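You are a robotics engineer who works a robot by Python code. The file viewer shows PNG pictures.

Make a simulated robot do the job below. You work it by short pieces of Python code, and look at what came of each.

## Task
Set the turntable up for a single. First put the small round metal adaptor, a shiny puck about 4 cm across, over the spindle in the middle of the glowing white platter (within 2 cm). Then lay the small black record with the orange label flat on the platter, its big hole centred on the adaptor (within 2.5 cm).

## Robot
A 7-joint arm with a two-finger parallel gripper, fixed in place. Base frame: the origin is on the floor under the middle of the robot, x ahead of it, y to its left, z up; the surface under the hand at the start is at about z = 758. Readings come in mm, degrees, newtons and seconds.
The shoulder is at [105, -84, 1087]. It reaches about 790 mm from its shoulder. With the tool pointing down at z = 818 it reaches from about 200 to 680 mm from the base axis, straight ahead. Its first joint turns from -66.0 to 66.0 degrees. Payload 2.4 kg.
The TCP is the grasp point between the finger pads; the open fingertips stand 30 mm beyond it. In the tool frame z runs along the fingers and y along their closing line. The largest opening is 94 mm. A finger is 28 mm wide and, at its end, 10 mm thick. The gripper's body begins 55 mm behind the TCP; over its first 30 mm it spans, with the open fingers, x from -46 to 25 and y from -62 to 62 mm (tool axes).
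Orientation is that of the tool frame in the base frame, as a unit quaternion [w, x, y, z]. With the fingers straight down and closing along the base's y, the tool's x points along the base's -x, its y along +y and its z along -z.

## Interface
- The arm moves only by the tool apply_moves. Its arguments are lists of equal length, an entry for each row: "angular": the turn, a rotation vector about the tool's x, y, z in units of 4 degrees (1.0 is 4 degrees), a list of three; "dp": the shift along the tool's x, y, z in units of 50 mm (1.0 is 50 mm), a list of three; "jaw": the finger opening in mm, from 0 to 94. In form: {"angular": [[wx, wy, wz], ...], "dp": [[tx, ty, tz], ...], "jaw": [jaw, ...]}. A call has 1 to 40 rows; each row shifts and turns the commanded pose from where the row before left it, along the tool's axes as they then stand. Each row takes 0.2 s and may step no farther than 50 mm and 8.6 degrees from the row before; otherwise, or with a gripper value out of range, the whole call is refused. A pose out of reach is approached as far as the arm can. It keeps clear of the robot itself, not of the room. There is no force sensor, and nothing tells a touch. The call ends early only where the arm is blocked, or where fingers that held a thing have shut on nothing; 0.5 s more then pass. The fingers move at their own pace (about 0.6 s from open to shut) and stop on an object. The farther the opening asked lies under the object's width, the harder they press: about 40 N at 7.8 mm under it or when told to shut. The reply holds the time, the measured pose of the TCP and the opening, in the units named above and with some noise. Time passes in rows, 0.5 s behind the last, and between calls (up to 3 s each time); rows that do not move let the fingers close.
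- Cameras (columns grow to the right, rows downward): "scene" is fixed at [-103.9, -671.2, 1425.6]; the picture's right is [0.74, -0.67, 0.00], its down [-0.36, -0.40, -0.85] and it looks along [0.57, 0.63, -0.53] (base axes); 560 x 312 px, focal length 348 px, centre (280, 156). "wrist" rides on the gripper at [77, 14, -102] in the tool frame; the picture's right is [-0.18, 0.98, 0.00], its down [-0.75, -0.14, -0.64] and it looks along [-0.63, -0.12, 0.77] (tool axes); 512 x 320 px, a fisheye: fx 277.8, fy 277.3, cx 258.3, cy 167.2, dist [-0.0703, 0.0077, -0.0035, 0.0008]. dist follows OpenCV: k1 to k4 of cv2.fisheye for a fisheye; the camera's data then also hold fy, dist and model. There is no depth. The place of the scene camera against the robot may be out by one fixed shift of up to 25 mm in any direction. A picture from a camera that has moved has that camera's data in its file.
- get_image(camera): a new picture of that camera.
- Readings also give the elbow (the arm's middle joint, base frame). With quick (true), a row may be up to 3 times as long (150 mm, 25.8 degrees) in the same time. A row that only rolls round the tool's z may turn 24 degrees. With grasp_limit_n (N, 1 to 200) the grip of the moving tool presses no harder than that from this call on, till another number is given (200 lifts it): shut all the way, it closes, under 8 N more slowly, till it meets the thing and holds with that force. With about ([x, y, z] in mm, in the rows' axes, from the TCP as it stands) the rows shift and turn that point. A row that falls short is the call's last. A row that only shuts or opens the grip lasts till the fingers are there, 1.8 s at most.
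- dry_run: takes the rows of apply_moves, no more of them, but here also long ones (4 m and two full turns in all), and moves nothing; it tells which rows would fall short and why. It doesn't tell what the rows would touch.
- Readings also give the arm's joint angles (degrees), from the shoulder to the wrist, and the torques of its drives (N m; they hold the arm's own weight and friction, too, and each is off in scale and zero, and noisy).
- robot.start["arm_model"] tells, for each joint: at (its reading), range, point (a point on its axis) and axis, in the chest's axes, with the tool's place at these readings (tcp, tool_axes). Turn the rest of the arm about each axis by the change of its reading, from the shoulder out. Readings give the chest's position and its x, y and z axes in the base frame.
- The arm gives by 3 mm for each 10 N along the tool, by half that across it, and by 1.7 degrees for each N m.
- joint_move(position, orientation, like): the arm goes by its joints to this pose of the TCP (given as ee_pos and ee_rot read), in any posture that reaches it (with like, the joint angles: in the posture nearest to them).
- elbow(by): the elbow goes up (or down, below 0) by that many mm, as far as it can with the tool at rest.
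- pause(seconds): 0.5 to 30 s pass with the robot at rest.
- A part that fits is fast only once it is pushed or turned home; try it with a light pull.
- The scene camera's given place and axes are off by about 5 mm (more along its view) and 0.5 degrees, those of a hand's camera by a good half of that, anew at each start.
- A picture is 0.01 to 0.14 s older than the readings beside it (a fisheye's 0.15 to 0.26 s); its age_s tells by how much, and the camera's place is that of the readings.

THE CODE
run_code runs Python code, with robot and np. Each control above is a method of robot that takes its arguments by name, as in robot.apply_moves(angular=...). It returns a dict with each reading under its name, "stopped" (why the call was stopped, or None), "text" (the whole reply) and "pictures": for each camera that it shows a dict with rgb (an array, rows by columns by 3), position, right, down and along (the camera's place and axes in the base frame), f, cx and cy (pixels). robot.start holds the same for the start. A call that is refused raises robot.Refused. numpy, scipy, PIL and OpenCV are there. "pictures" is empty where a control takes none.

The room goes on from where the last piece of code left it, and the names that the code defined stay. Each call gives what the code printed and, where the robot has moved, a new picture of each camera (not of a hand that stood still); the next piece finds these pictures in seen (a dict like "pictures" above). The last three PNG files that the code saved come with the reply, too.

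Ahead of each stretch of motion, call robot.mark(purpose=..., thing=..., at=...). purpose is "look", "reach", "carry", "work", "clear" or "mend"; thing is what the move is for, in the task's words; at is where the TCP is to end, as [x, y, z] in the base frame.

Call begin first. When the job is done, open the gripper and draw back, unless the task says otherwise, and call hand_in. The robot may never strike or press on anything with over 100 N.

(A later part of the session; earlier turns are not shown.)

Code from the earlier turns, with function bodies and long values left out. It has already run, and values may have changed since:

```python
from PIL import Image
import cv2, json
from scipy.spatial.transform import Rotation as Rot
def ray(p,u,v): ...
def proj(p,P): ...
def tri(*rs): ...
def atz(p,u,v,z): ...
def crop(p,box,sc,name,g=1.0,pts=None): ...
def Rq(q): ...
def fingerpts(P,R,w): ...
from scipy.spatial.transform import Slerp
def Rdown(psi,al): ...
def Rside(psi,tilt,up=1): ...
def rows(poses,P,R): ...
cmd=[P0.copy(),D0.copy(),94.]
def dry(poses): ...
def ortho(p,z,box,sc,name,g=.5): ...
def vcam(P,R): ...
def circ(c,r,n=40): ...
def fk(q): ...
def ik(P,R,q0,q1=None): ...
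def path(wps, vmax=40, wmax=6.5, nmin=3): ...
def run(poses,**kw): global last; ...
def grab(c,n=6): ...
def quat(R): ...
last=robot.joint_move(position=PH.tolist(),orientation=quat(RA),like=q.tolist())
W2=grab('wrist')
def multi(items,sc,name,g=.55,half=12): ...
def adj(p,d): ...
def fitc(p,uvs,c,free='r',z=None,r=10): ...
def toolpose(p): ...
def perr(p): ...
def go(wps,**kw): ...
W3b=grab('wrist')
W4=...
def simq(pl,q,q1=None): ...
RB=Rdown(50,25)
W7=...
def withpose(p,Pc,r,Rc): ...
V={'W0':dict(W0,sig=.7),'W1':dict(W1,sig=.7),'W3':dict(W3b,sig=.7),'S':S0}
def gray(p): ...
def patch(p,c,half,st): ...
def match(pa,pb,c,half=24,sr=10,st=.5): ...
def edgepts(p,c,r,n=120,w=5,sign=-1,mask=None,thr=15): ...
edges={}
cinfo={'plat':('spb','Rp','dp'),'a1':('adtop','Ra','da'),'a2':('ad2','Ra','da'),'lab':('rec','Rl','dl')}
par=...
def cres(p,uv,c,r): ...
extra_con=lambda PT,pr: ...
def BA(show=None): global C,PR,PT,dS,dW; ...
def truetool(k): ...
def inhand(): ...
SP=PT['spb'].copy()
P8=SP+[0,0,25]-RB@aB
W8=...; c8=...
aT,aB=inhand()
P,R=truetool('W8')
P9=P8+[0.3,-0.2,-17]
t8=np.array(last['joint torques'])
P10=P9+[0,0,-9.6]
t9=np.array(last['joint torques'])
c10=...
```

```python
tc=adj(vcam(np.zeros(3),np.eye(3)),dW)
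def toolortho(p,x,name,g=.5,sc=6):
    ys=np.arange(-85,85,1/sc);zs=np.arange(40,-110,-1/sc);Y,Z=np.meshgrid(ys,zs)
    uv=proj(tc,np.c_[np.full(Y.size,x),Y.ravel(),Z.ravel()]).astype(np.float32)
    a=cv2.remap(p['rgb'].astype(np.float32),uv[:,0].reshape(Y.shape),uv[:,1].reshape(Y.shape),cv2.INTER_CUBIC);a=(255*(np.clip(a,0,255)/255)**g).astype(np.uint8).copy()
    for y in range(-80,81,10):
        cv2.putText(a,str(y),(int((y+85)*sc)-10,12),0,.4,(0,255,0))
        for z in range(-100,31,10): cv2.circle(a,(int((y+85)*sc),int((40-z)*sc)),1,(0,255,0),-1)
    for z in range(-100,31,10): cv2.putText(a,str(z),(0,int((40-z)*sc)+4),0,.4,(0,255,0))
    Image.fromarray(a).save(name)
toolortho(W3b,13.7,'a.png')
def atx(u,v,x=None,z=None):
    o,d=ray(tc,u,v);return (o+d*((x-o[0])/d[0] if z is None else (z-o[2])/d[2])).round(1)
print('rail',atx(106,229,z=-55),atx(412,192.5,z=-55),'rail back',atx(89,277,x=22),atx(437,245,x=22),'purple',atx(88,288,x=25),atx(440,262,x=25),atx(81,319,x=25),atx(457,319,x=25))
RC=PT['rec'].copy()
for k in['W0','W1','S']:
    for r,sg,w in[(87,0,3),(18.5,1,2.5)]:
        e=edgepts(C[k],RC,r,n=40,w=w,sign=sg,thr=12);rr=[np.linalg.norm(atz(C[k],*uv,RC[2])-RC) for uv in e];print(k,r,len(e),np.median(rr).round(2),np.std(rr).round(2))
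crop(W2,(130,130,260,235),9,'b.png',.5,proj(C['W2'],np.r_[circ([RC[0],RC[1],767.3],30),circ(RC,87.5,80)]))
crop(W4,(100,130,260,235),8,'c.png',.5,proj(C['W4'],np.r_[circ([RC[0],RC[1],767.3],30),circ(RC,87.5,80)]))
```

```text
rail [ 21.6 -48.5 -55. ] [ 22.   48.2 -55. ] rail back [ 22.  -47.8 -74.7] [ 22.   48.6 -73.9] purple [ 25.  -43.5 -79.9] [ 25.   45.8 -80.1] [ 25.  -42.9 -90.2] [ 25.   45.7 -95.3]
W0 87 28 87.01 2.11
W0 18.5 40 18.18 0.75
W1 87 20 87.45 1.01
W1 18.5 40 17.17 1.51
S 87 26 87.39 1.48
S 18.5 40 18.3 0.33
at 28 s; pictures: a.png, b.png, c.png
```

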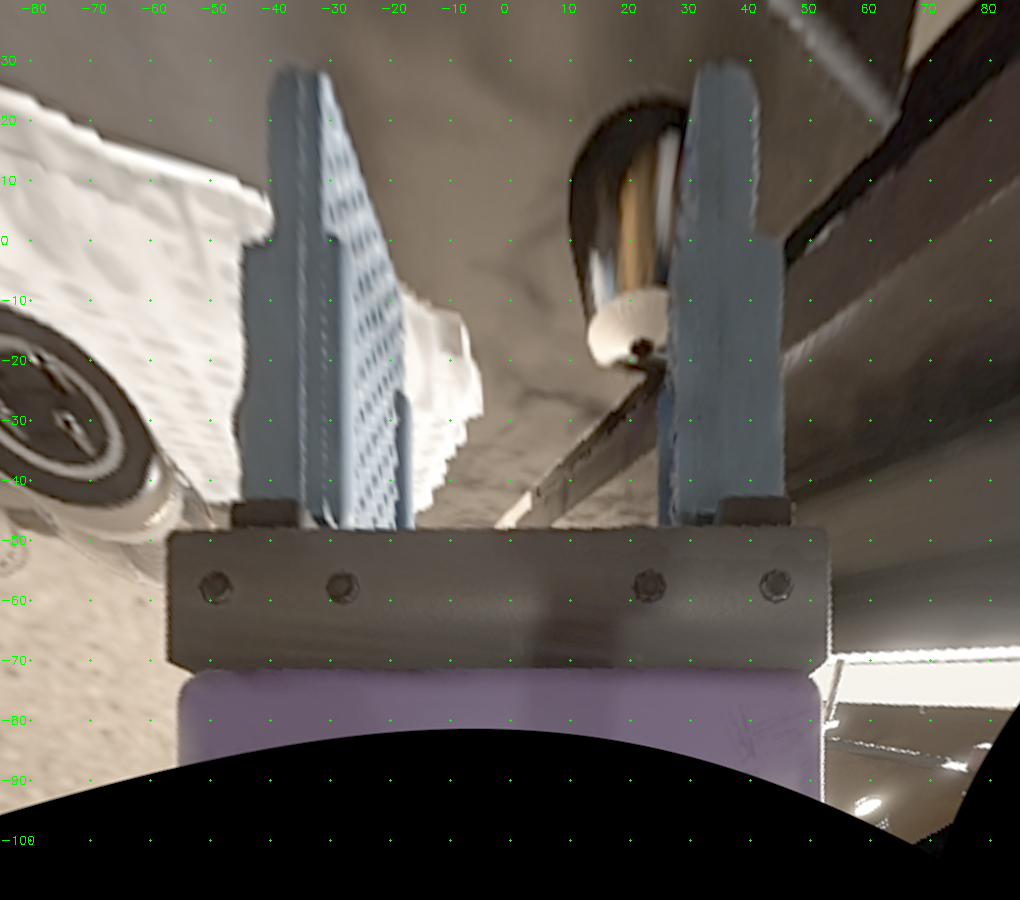

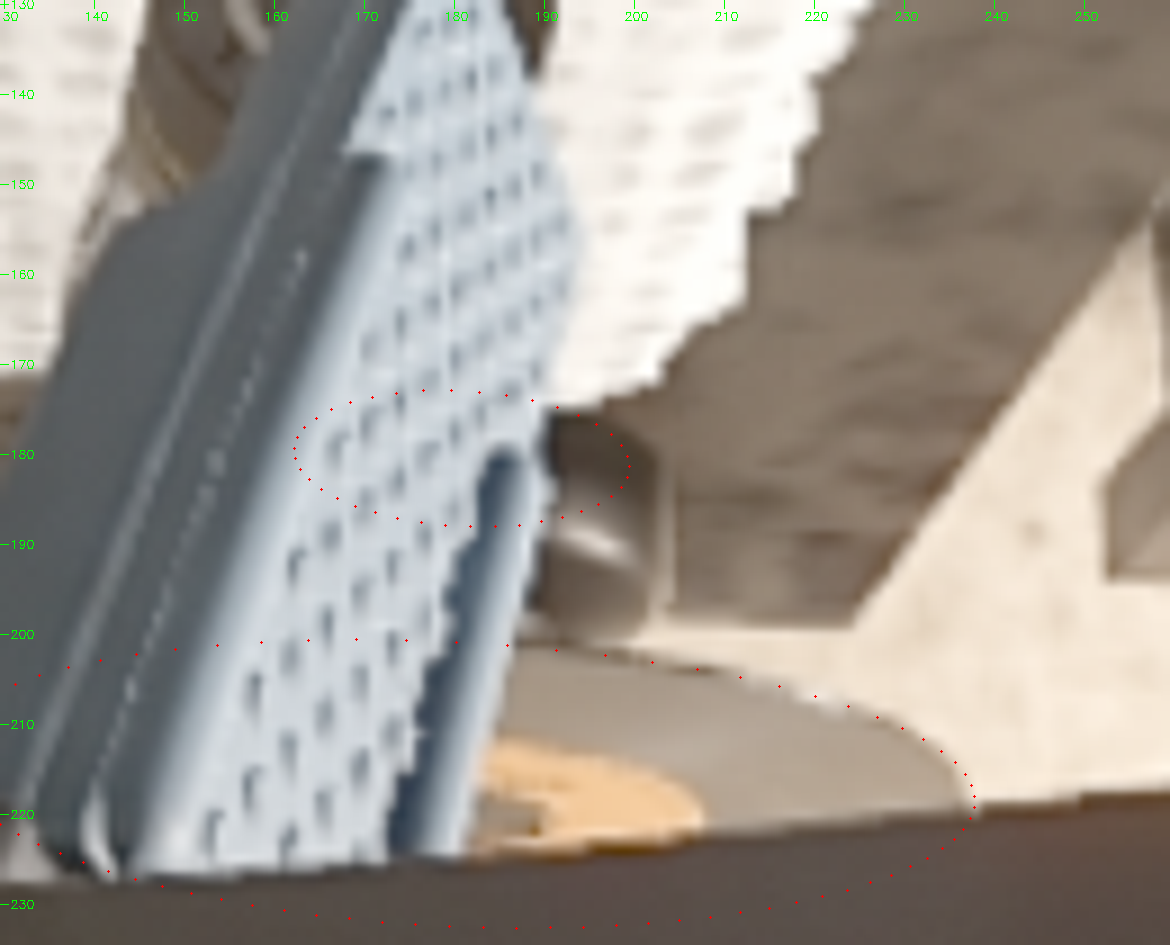

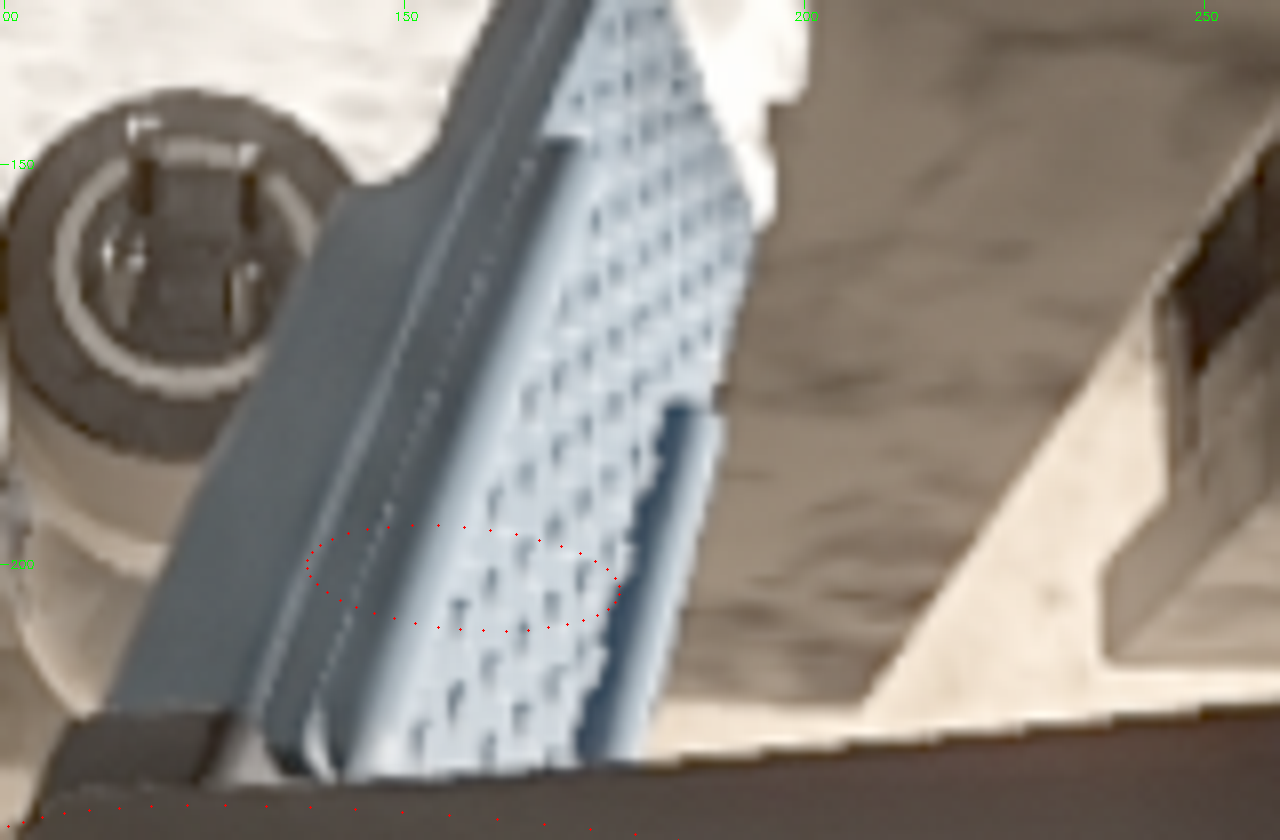

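```python
av=np.array([.708,-.706,0]);bv=np.array([.706,.708,0])
def ab(P): P=np.atleast_2d(P);return np.c_[(P-RC)@av,(P-RC)@bv,P[:,2]].round(1)
vb,e=tri(ray(C['W0'],84.5,45.5),ray(C['W1'],104,65),ray(C['W3'],90.5,198),ray(C['W4'],123,163));print(vb,e,ab(vb))
vt,e=tri(ray(C['W1'],91,129),ray(C['S'],350.5,268.5));print(vt,e,ab(vt))
for uv in[(323,255.3),(323,277.3),(297,256),(297,274)]:
    o,d=ray(C['S'],*uv);n=np.cross(d,vt-vb);print('r',abs((vb-o)@n/np.linalg.norm(n)).round(1))
print('headshell',tri(ray(C['W0'],272.3,83),ray(C['W1'],397,127.5)),'cw',tri(ray(C['W0'],186,199),ray(C['S'],334,148)))
def handpts(P,R,w):
    pts={}
    def box(x,y,z,n=5): return np.array([[i,j,k] for i in np.linspace(*x,n) for j in np.linspace(*y,n) for k in np.linspace(*z,n)])
    pts['fing']=np.concatenate([box((-14,14),(sg*w/2,sg*(w/2+10)),(0,30)) for sg in(-1,1)]+[box((-16,16),(sg*w/2,sg*(w/2+15)),(-55,0)) for sg in(-1,1)])
    pts['body']=box((-46,26),(-49,49),(-120,-55),7)
    pts['wrist']=box((-50,50),(-45,45),(-240,-120),6)
    pts['cam']=box((60,105),(-8,36),(-135,-88))
    return {k:P+v@R.T for k,v in pts.items()}
SP=np.array([628.0,48.1,893.3])
def segd(X,a,b):
    t=np.clip((X-a)@(b-a)/((b-a)@(b-a)),0,1);return np.linalg.norm(X-a-t[:,None]*(b-a),axis=1)
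def boxd(X,lo,hi):
    Y=ab(X);return np.linalg.norm(np.maximum(0,np.maximum(np.array(lo)-Y,Y-np.array(hi))),axis=1)
def cyld(X,c,r,z0,z1):
    return np.hypot(np.maximum(0,np.linalg.norm(X[:,:2]-c[:2],axis=1)-r),np.maximum(0,np.maximum(z0-X[:,2],X[:,2]-z1)))
OB={'valve':lambda X:np.minimum(segd(X,vb,vt)-20,segd(X,vb+.45*(vt-vb),vb+.7*(vt-vb))-26),'cloth':lambda X:boxd(X,[-235,-300,760],[-55,35,785]),
 'plinth':lambda X:boxd(X,[-405,182,758],[-5,700,863]),'platter':lambda X:cyld(X,SP,152,863,893.3),'knob':lambda X:cyld(X,np.array([507,185]),12,860,874),
 'tonearm':lambda X:np.minimum(segd(X,np.array([395,10,912.]),np.array([620,-215,915.]))-22,cyld(X,np.array([565,-160]),25,860,945)),'lamp':lambda X:np.linalg.norm(X-[762,80,1060],axis=1)-30,
 'record':lambda X:cyld(X,RC,87.5,829.3,831.3),'wall':lambda X:110-ab(X)[:,0]}
def clear(pl):
    best={}
    for i,(P,R,w) in enumerate(pl):
        for k,X in handpts(np.array(P),R,w).items():
            for o,f in OB.items():
                d=f(X).min()
                if o not in best or d<best[o][0]: best[o]=(round(float(d),1),k,i)
    print(best)
RG=Rside(-60,10,1);hg=np.array([np.cos(np.radians(-60)),np.sin(np.radians(-60)),0])
piv=np.array([RC[0],RC[1],830.4])+22*hg
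PGr=piv-RG[:,2]*(22+87.4+29-19);print('grasp',PGr)
PPre=PGr-36*hg
print(np.degrees(Rot.from_matrix(RB.T@RG).magnitude()))
def Rm(a,b,t): return Slerp([0,1],Rot.from_matrix([a,b]))(t).as_matrix()
sv=list(cmd);cmd[2]=60
wps=[(P10+[-3,-4,50],RB,60),([540,-90,1040],Rm(RB,RG,.35),56),([420,-260,1000],Rm(RB,RG,.8),52),(PPre+[0,0,65],RG,52)]
pl=path(wps,vmax=34,wmax=6);cmd[:]=sv
ex=[(PPre,RG,52),(PGr,RG,52)]
print(len(pl),dry(pl+ex));clear(pl[3:]);clear(ex);simq(pl+ex,np.array(last['joint angles']))
```

```text
[ 268.9 -319.5  800.2] [np.float64(12.9), np.float64(15.0), np.float64(43.9), np.float64(16.8)] [[-198.6  -45.6  800.2]]
[ 363.  -404.7  810.3] [np.float64(0.2), np.float64(0.2)] [[-71.8 -39.5 810.3]]
r 31.3
r 15.6
r 32.8
r 5.8
headshell (array([393.7,  10.5, 927.5]), [np.float64(0.5), np.float64(0.5)]) cw (array([ 572.5, -163.1,  927.2]), [np.float64(5.9), np.float64(5.9)])
grasp [ 393.95378297 -344.66483704  851.13359241]
179.1815776659536
37 every row is in reach
{'valve': (62.3, 'fing', 33), 'cloth': (90.5, 'fing', 33), 'plinth': (62.0, 'wrist', 33), 'platter': (66.2, 'fing', 0), 'knob': (161.9, 'fing', 0), 'tonearm': (53.8, 'fing', 14), 'lamp': (99.6, 'body', 0), 'record': (48.8, 'fing', 33), 'wall': (198.8, 'fing', 33)}
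{'valve': (20.6, 'body', 1), 'cloth': (25.5, 'fing', 0), 'plinth': (12.1, 'cam', 0), 'platter': (146.8, 'cam', 0), 'knob': (323.9, 'wrist', 0), 'tonearm': (86.0, 'cam', 0), 'lamp': (422.2, 'cam', 0), 'record': (6.4, 'fing', 1), 'wall': (164.1, 'fing', 1)}
[[ 622.   41.  940.  -27.   37.   51.   82. -145.  -39.   93.    0.]
 [ 621.   39.  967.  -27.   37.   47.   82. -147.  -42.   96.    0.]
 [ 618.   36.  983.  -27.   38.   45.   84. -145.  -42.   96.    0.]
 [ 615.   30.  993.  -27.   40.   42.   88. -139.  -40.   93.    0.]
 [ 610.   22. 1002.  -27.   42.   40.   92. -132.  -39.   89.    0.]
 [ 604.   13. 1010.  -27.   44.   38.   96. -125.  -38.   85.    0.]
 [ 597.    2. 1017.  -27.   46.   36.  100. -117.  -37.   80.    0.]
 [ 590.  -10. 1023.  -27.   49.   34.  104. -110.  -37.   75.    0.]
 [ 582.  -23. 1028.  -27.   52.   33.  107. -102.  -38.   70.    0.]
 [ 574.  -36. 1032.  -27.   54.   32.  110.  -96.  -40.   65.    0.]
 [ 566.  -50. 1035.  -27.   57.   31.  113.  -89.  -41.   61.    0.]
 [ 557.  -63. 1038.  -27.   60.   30.  116.  -83.  -44.   57.    0.]
 [ 549.  -76. 1039.  -27.   62.   30.  118.  -78.  -46.   54.    0.]
 [ 542.  -87. 1040.  -27.   64.   31.  121.  -73.  -49.   52.    0.]
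 [ 534.  -99. 1040.  -27.   66.   31.  123.  -68.  -52.   49.    0.]
 [ 527. -110. 1039.  -27.   68.   32.  125.  -64.  -55.   48.    0.]
 [ 519. -122. 1038.  -27.   70.   33.  127.  -60.  -58.   47.    0.]
 [ 511. -134. 1037.  -27.   72.   34.  128.  -57.  -61.   46.    0.]
 [ 502. -146. 1035.  -27.   74.   35.  130.  -54.  -64.   46.    0.]
 [ 494. -158. 1033.  -27.   76.   37.  131.  -51.  -68.   47.    0.]
 [ 486. -170. 1031.  -27.   77.   38.  132.  -48.  -71.   47.    0.]
 [ 478. -182. 1028.  -27.   79.   40.  132.  -45.  -74.   48.    0.]
 [ 469. -193. 1025.  -27.   80.   41.  133.  -42.  -76.   50.    0.]
 [ 461. -205. 1022.  -27.   81.   43.  134.  -39.  -79.   52.    0.]
 [ 453. -216. 1018.  -27.   82.   44.  134.  -36.  -82.   54.    0.]
 [ 445. -227. 1014.  -27.   82.   46.  134.  -32.  -84.   56.    0.]
 [ 437. -238. 1010.  -27.   82.   47.  134.  -29.  -86.   59.    0.]
 [ 429. -248. 1006.  -27.   83.   49.  134.  -25.  -87.   62.    0.]
 [ 422. -258. 1001.  -27.   83.   50.  134.  -22.  -88.   65.    0.]
 [ 415. -267.  996.  -27.   82.   51.  134.  -18.  -89.   68.    0.]
 [ 408. -275.  987.  -27.   82.   53.  133.  -13.  -90.   72.    0.]
 [ 401. -284.  975.  -27.   81.   55.  132.   -9.  -91.   76.    0.]
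 [ 395. -292.  962.  -27.   81.   58.  130.   -5.  -91.   80.    0.]
 [ 388. -299.  947.  -27.   80.   60.  128.   -0.  -91.   84.    0.]
 [ 382. -307.  931.  -27.   79.   63.  126.    4.  -90.   88.    0.]
 [ 378. -312.  920.  -27.   79.   64.  125.    7.  -89.   90.    0.]
 [ 376. -313.  916.  -27.   79.   65.  124.    8.  -89.   91.    0.]
 [ 376. -313.  851.  -27.   79.   78.  114.    8.  -92.   92.    0.]
 [ 394. -345.  851.  -27.   80.   78.  107.    7.  -85.   91.    0.]]
at 28 s; pictures: scene, wrist
```

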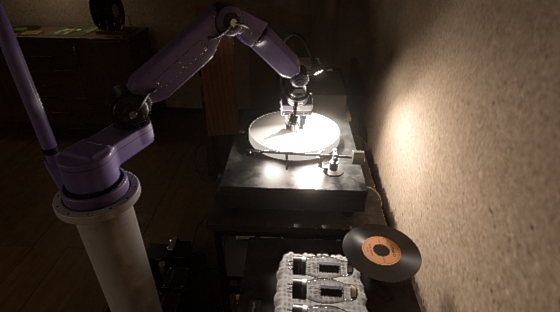

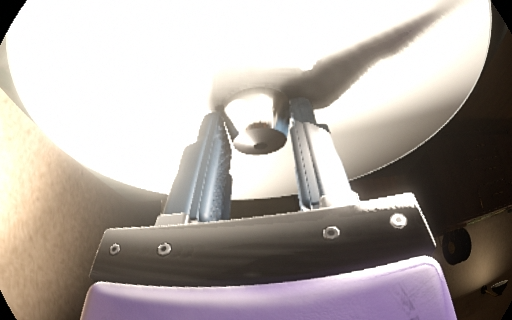

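```python
vb,e=tri(ray(C['W0'],84.5,45.5),ray(C['W1'],104,65),ray(C['W2'],168.5,126),ray(C['W4'],123,163));print(vb,e,ab(vb))
for uv in[(323,255.3),(323,277.3),(297,256),(297,274)]:
    o,d=ray(C['S'],*uv);n=np.cross(d,vt-vb);print('r',abs((vb-o)@n/np.linalg.norm(n)).round(1))
clear(ex)
robot.mark(purpose='clear',thing='small round metal adaptor',at=(P10+[-3,-4,50]).tolist())
run([(cmd[0],RB,68)])
W11=grab('wrist');crop(W11,(205,45,305,205),5,'b.png',1.3,proj(c10,np.r_[circ(P10+RB@aB,18.7),circ(P10+RB@aT,3.4,12)]))
if last['width']>60:
    sv=list(cmd);up=[(P10+[0,0,z],RB,68) for z in(5,15,29)];cmd[:]=list(up[-1])
    wps=[(P10+[-6,-10,60],Rm(RB,RG,.05),68),([540,-90,1035],Rm(RB,RG,.38),52),([420,-260,995],Rm(RB,RG,.82),52),(PPre+[0,0,62],RG,52)]
    pl=up+path(wps,vmax=30,wmax=7);cmd[:]=sv
    t=dry(pl+ex);print(len(pl),t);clear(pl[3:])
    if 'every row' in t:
        robot.mark(purpose='reach',thing='small black record with the orange label',at=PGr.tolist())
        run(pl)
        W12=grab('wrist');perr(W12);V['W12']=withpose(W12,cmd[0],last,RG);c12=adj(V['W12'],dW);S12=grab('scene')
        crop(W12,(0,0,512,320),3,'a.png',.55,proj(c12,np.r_[circ(RC,87.4,80),circ(RC,19)]))
        crop(S12,(220,90,440,312),5,'c.png',.6,proj(C['S'],np.r_[circ(RC,87.4,40),[SP+[0,0,24]]]))
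```

```text
[ 279.3 -307.   803.6] [np.float64(0.4), np.float64(0.4), np.float64(1.4), np.float64(1.2)] [[-200.   -29.4  803.6]]
r 24.5
r 22.7
r 19.5
r 19.5
{'valve': (9.7, 'body', 1), 'cloth': (25.5, 'fing', 0), 'plinth': (12.1, 'cam', 0), 'platter': (146.8, 'cam', 0), 'knob': (323.9, 'wrist', 0), 'tonearm': (86.0, 'cam', 0), 'lamp': (422.2, 'cam', 0), 'record': (6.4, 'fing', 1), 'wall': (164.1, 'fing', 1)}
time: 29.2
ee_pos: [622.2, 41.1, 927.6]
ee_rot: [0.197, -0.414, 0.884, 0.092]
width: 67.8
joint angles: [-26.6, 37.1, 52.2, 82.5, -143.5, -38.2, 91.8]
joint torques: [-0.06, 0.0, -10.39, -3.44, 0.26, 0.1, 0.02]
elbow: [357.5, 15.7, 1280.0]
joints allow a turn about the tool's z of: [80.0, -260.0]

stopped None err [-0.6 -0.4 -0.3] [ 0.07 -0.09  0.18]
33 every row is in reach
{'valve': (56.1, 'fing', 29), 'cloth': (87.5, 'fing', 29), 'plinth': (59.6, 'wrist', 29), 'platter': (39.3, 'fing', 0), 'knob': (142.7, 'fing', 0), 'tonearm': (49.2, 'fing', 14), 'lamp': (83.6, 'body', 0), 'record': (46.1, 'fing', 29), 'wall': (198.8, 'fing', 29)}
time: 36.2
ee_pos: [376.8, -314.4, 913.6]
ee_rot: [0.621, 0.74, 0.198, 0.165]
width: 52.0
joint angles: [-35.6, 88.4, 65.1, 119.5, 7.4, -84.4, 90.5]
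joint torques: [0.1, -0.12, -9.15, -1.17, 0.09, -1.39, -0.02]
elbow: [276.0, -136.7, 1219.1]
joints allow a turn about the tool's z of: [80.0, -260.0]

stopped None err [ 0.8 -0.9  0.5] [-0.03  0.1  -0.12]
cam-derived TCP [ 375.7 -314.2  913.2] err [-0.25 -0.75  0.1 ] [ 0.1  -0.03 -0.23]
at 36 s; pictures: scene, wrist, b.png, a.png, c.png
```

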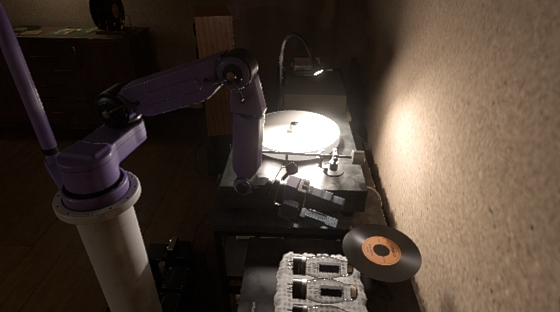

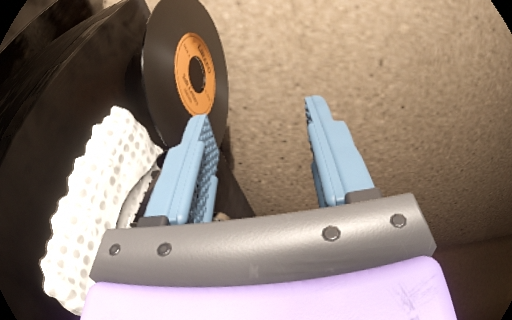

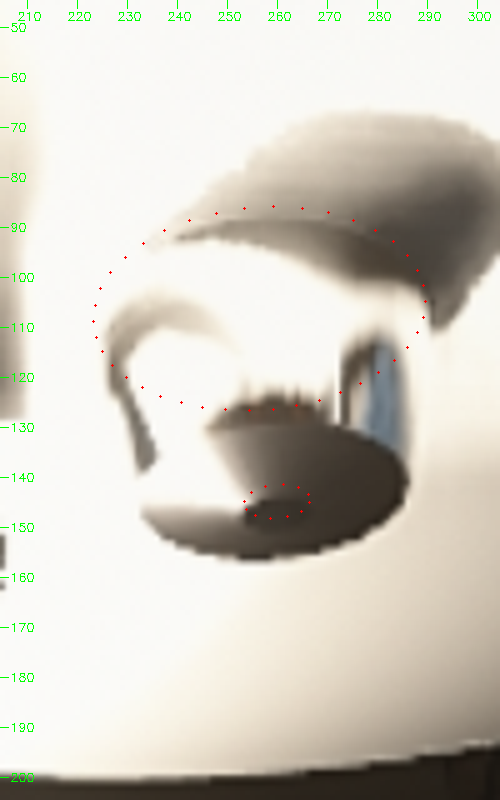

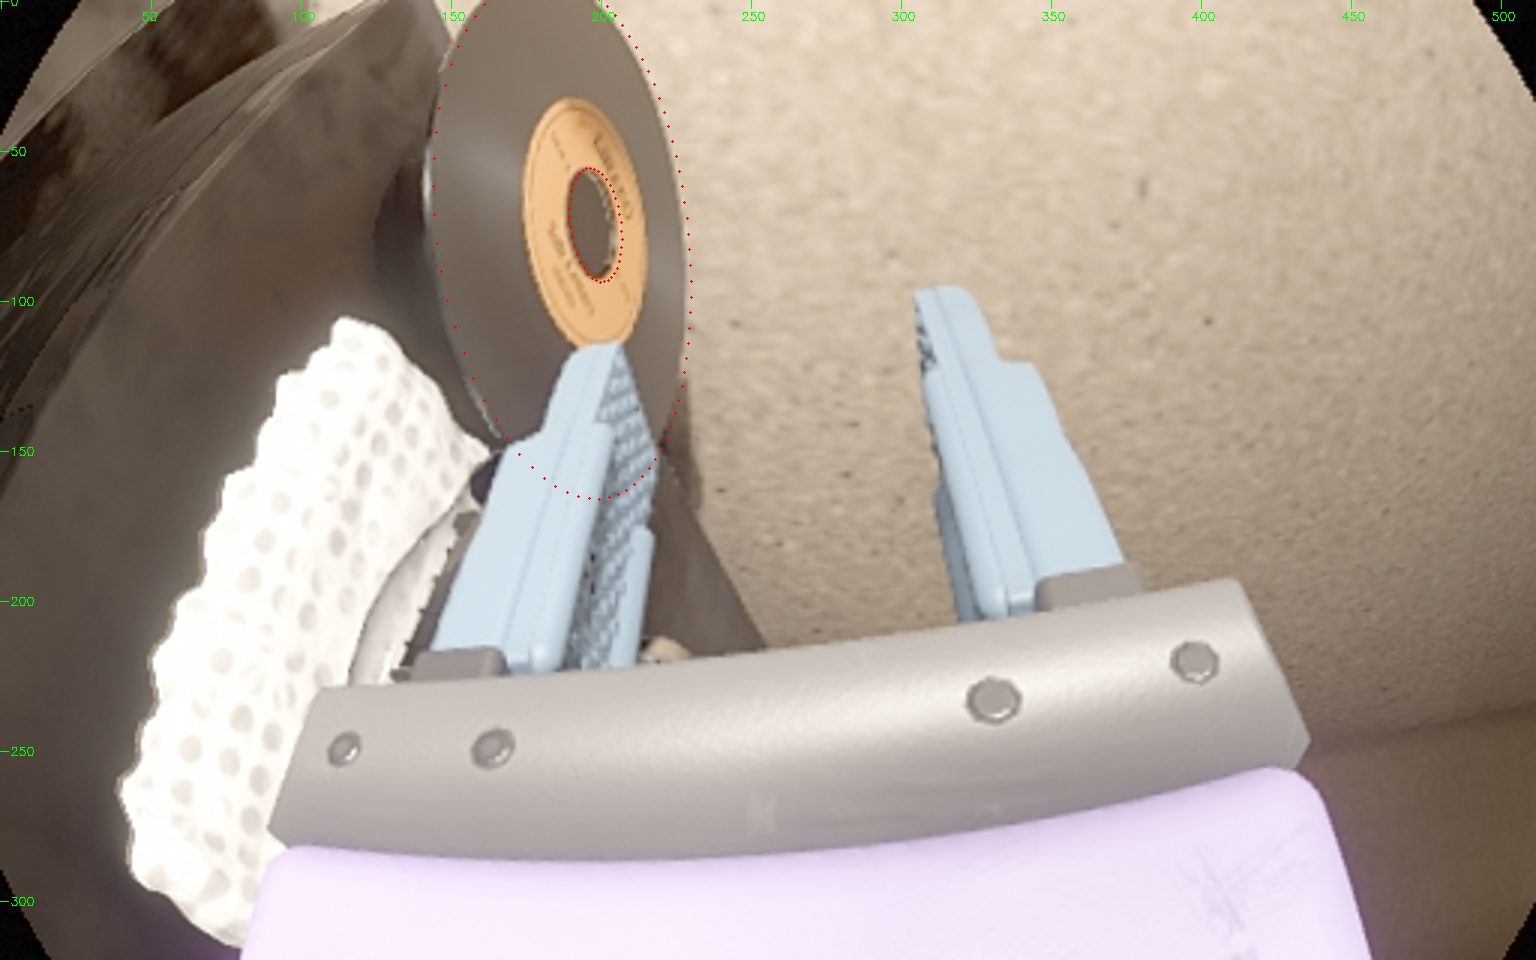

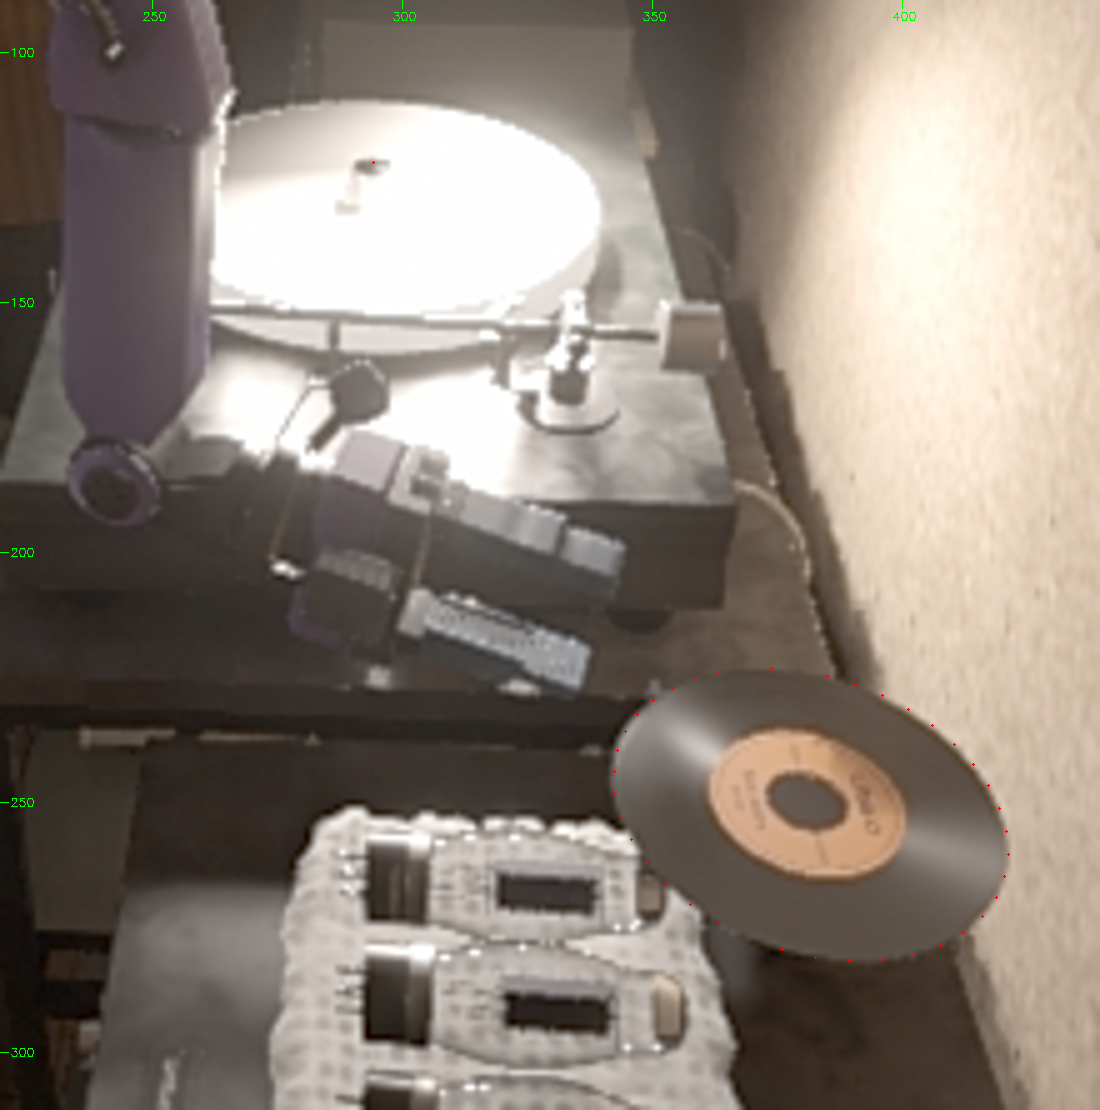

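```python
edges['lab']['W12']=edgepts(c12,RC,43.5,n=50,w=3,thr=10,mask=lambda u,v:v<108)
par['Rr']=(87.4,1);cinfo['rim']=('rec','Rr','dl')
edges['rim']={'W12':edgepts(c12,RC,87.4,n=90,w=4,sign=1,thr=15,mask=lambda u,v:u>197 and v<120),'W2':edgepts(C['W2'],RC,87.4,n=90,w=2.5,sign=1,thr=15,mask=lambda u,v:u>228 and v<217),
'S':edgepts(C['S'],RC,87.4,n=60,w=2.5,sign=1,thr=15,mask=lambda u,v:u>400 and v<275),'W0':edgepts(C['W0'],RC,87.4,n=60,w=2.5,sign=1,thr=15,mask=lambda u,v:v>150 and u<97)}
BA(show=['rec','spb','ad2'])
crop(W12,(130,0,250,160),7,'a.png',.55,proj(C['W12'],np.r_[circ(PT['rec'],PR['Rr'],80),circ(PT['rec'],19),circ([*PT['rec'][:2],767.3],36)]))
```

```text
cost 65.6 dW [-0.53 -0.21 -1.21  0.29  0.07 -0.12] [0.26 0.51 0.44 0.08 0.08 0.06] dS [  1.06   1.48 -15.36   0.12   0.71  -0.14] {'Rp': 152.07, 'dp': -0.09, 'Ra': 14.13, 'da': -1.42, 'Rl': 43.54, 'dl': 0.01, 'hw': 13.69, 'L': 29.08, 'dw': 1.03, 'eb': 0.01, 'Rr': 86.68}
rec [ 442.4 -428.4  829.3] [0.5 0.9 0.7] {'W0': [-0.2, 0.3], 'W1': [-0.4, 0.4], 'S': [0.2, 0.1]}
spb [628.1  48.3 892.8] [0.6 0.4 0.8] {'W0': [0.3, 0.8], 'W2': [-0.7, 0.1], 'S': [-0.1, -0.1], 'W7': [-0.0, 0.1]}
ad2 [ 281.8 -193.5  791.2] [0.8 0.4 0.7] {'W4': [0.0, -0.4], 'W5': [0.2, 0.2]}
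plat {'W7': (54, 0.03, 0.26), 'W0': (29, -0.01, 0.32), 'W1': (31, -0.03, 0.29), 'S': (75, 0.04, 0.21), 'W8': (68, -0.03, 0.29)}
a1 {'W0': (24, -0.06, 0.12), 'W1': (24, 0.01, 0.13), 'W2': (29, 0.02, 0.22)}
a2 {'W4': (28, 0.08, 0.25), 'W5': (22, -0.07, 0.25)}
lab {'W0': (30, 0.02, 0.13), 'W1': (30, -0.04, 0.18), 'S': (28, 0.1, 0.2), 'W12': (39, 0.02, 0.17)}
rim {'W12': (28, -0.09, 0.15), 'W2': (7, 0.12, 0.18), 'S': (16, 0.07, 0.23), 'W0': (19, -0.05, 0.14)}
{'W0': [0.03, -0.11, 0.03, -0.0, 0.06, -0.05], 'W1': [-0.49, -0.27, 0.09, 0.01, 0.0, -0.02], 'W3': [-0.25, 0.17, 0.17, -0.01, -0.01, 0.0], 'W2': [0.03, -0.13, -0.07, 0.04, -0.09, 0.04], 'W4': [-0.1, -0.06, 0.02, 0.02, -0.03, -0.01], 'W5': [0.1, 0.07, -0.02, -0.03, 0.03, 0.01], 'W7': [-0.02, -0.16, 0.12, 0.04, -0.0, -0.03], 'W8': [0.03, 0.38, -0.1, -0.07, -0.0, -0.02], 'W12': [0.05, -0.0, -0.05, 0.02, 0.05, 0.03]}
at 36 s; pictures: a.png
```

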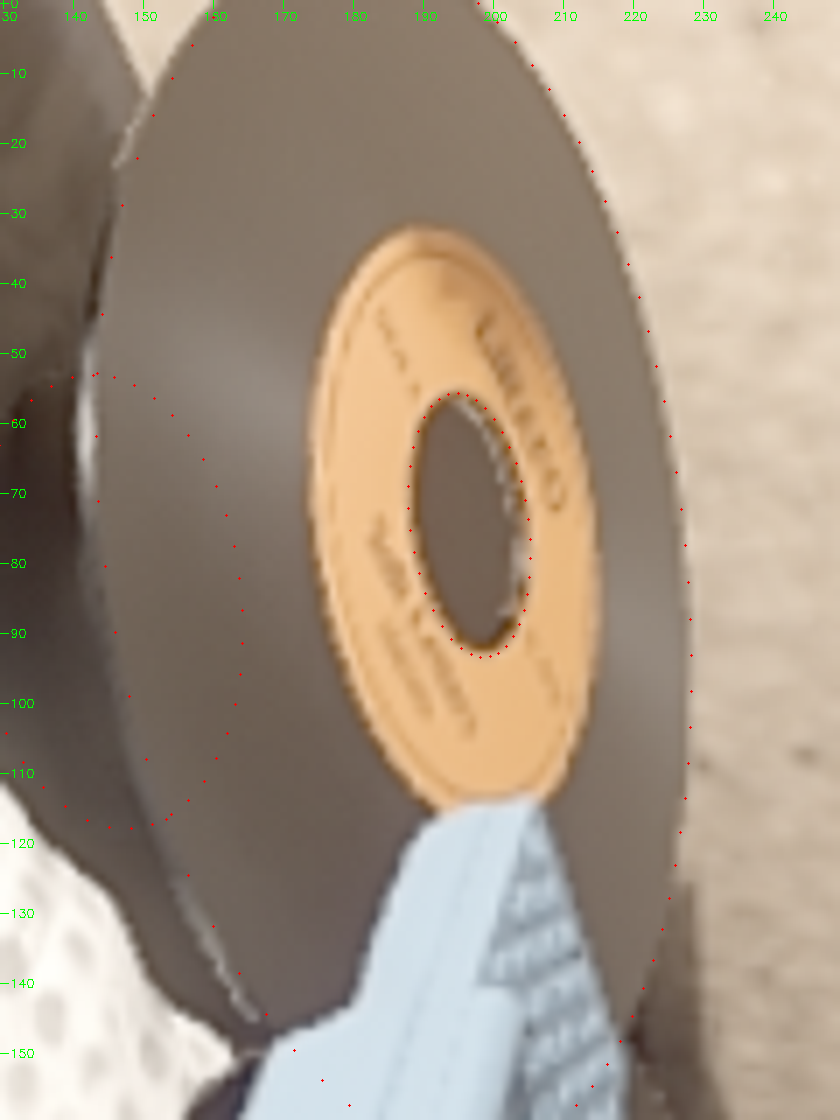

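```python
RC2=PT['rec'].copy()
piv=RC2-[0,0,.9]+28*hg
PGr=piv-RG[:,2]*(28+87+29-20);PPre=PGr-30*hg;print(PGr,PPre)
JW=56
clear([(PPre,RG,JW),(PGr,RG,JW)])
robot.mark(purpose='reach',thing='small black record with the orange label',at=PGr.tolist())
if go([(PPre,RG,JW)],vmax=7):
    W13=grab('wrist');perr(W13);V['W13']=withpose(W13,cmd[0],last,RG);c13=adj(V['W13'],dW);S13=grab('scene')
    crop(W13,(100,0,380,230),5,'a.png',.55,proj(c13,np.r_[circ(RC2,87,80),circ(RC2,19)]))
    crop(S13,(220,160,440,312),6,'c.png',.6,proj(C['S'],np.r_[circ(RC2,87,40),fingerpts(cmd[0],RG,JW)]))
```

```text
[ 395.34377888 -346.86821906  849.90463123] [ 380.34377888 -320.88745694  849.90463123]
{'valve': (9.1, 'body', 1), 'cloth': (22.3, 'fing', 1), 'plinth': (13.8, 'cam', 0), 'platter': (148.3, 'cam', 0), 'knob': (327.1, 'wrist', 0), 'tonearm': (88.2, 'cam', 0), 'lamp': (423.0, 'cam', 0), 'record': (8.8, 'fing', 1), 'wall': (161.2, 'fing', 1)}
time: 38.9
ee_pos: [379.7, -321.5, 851.9]
ee_rot: [0.621, 0.74, 0.199, 0.164]
width: 55.3
joint angles: [-33.3, 86.2, 77.8, 109.4, 7.1, -87.0, 90.8]
joint torques: [0.32, -0.07, -9.04, -1.11, -0.1, -1.42, 0.01]
elbow: [286.4, -157.0, 1154.8]
joints allow a turn about the tool's z of: [80.0, -260.0]

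stopped None err [-0.6 -0.6  2. ] [-0.07  0.25 -0.11]
cam-derived TCP [ 379.7 -320.7  851.9] err [-0.61  0.16  2.02] [ 0.07  0.05 -0.01]
at 39 s; pictures: scene, wrist, a.png, c.png
```

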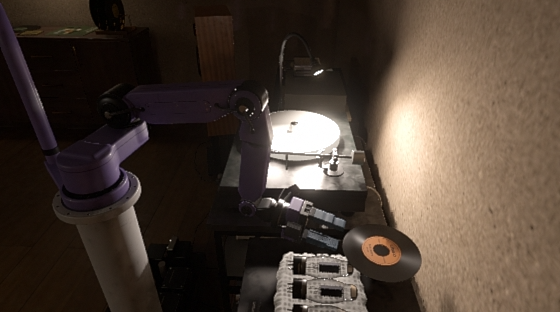

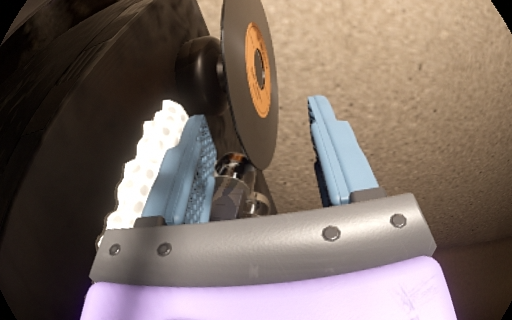

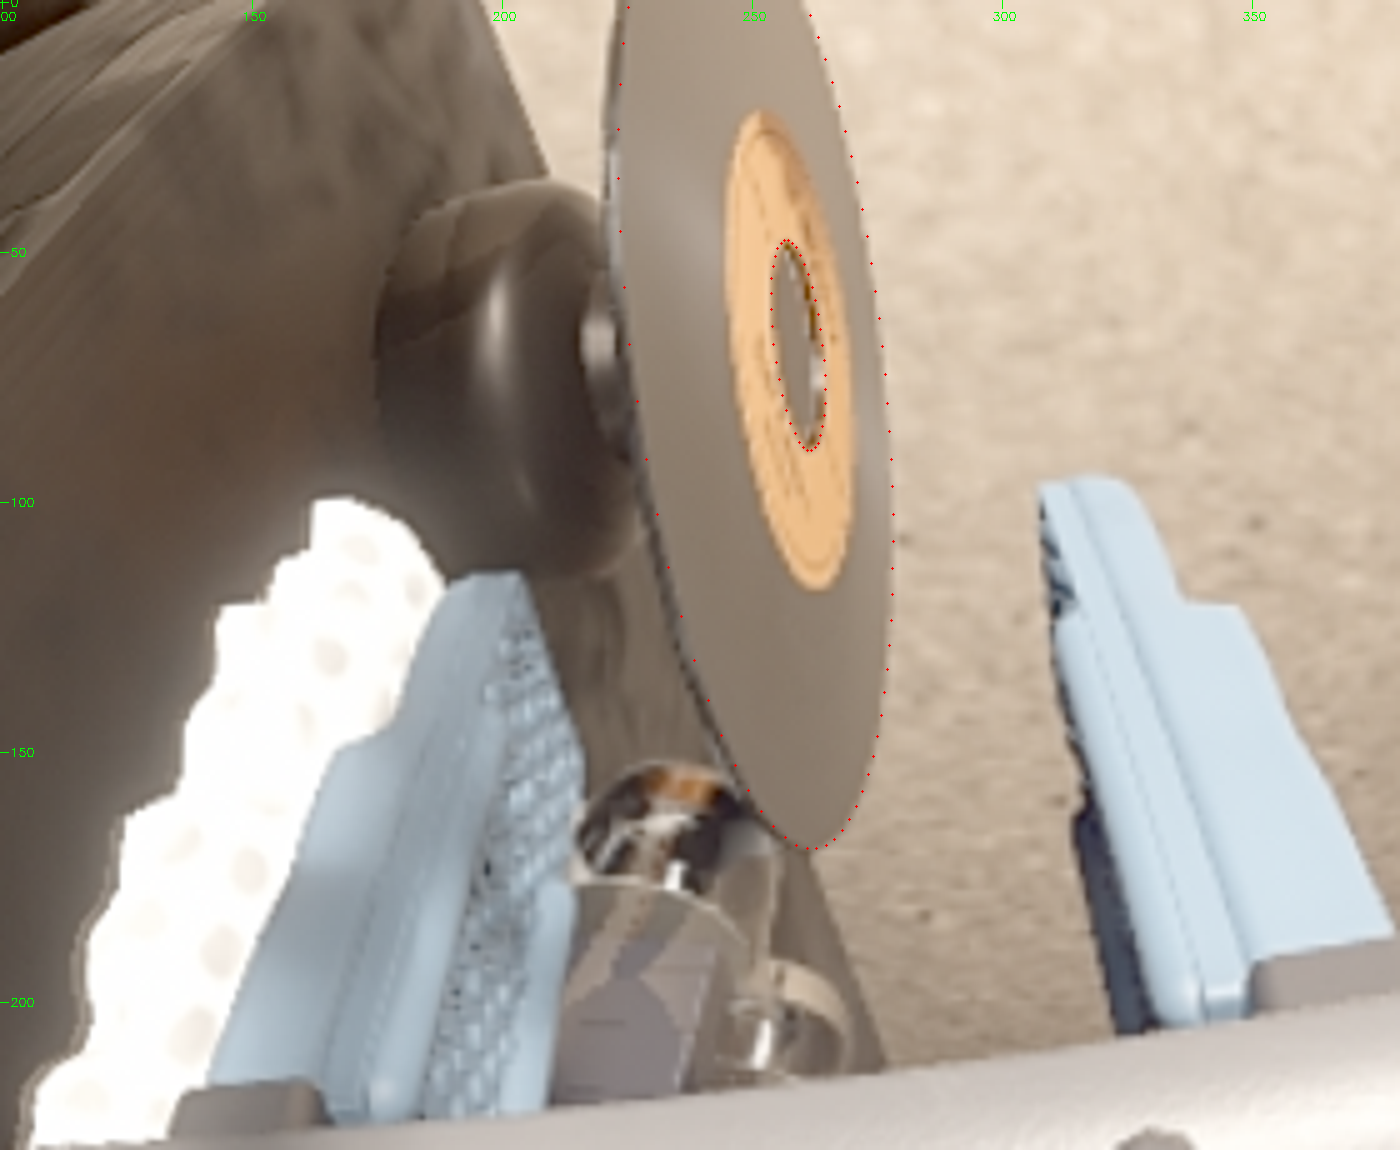

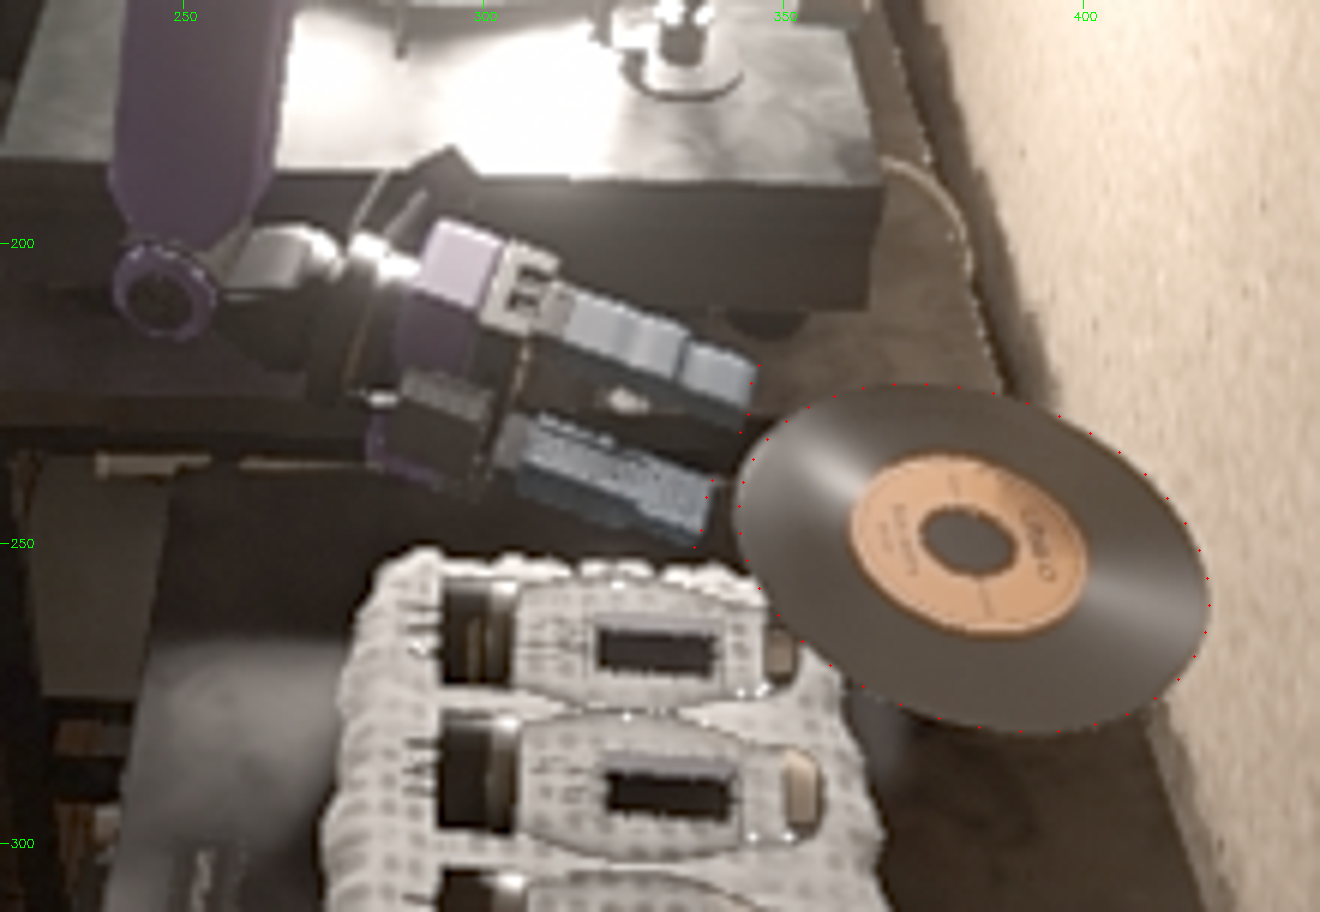

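```python
if go([(PGr,RG,JW)],vmax=6):
    W14=grab('wrist');perr(W14);V['W14']=withpose(W14,cmd[0],last,RG);c14=adj(V['W14'],dW);S14=grab('scene')
    crop(W14,(100,0,380,230),5,'a.png',.55,proj(c14,np.r_[circ(RC2,87,80),circ(RC2,19)]))
    crop(S14,(220,160,440,312),6,'c.png',.6,proj(C['S'],np.r_[circ(RC2,87,40),fingerpts(cmd[0],RG,JW)]))
```

```text
time: 40.8
ee_pos: [395.3, -346.6, 851.6]
ee_rot: [0.621, 0.74, 0.199, 0.164]
width: 55.3
joint angles: [-30.3, 83.8, 77.8, 104.3, 6.6, -82.0, 90.1]
joint torques: [0.13, -0.2, -9.23, -1.38, 0.0, -1.48, 0.0]
elbow: [286.6, -164.0, 1154.1]
joints allow a turn about the tool's z of: [80.0, -260.0]

stopped None err [-0.   0.3  1.7] [-0.07  0.25 -0.11]
cam-derived TCP [ 394.6 -349.1  851. ] err [-0.78 -2.23  1.12] [ 0.07  0.05 -0.09]
at 41 s; pictures: scene, wrist, a.png, c.png
```

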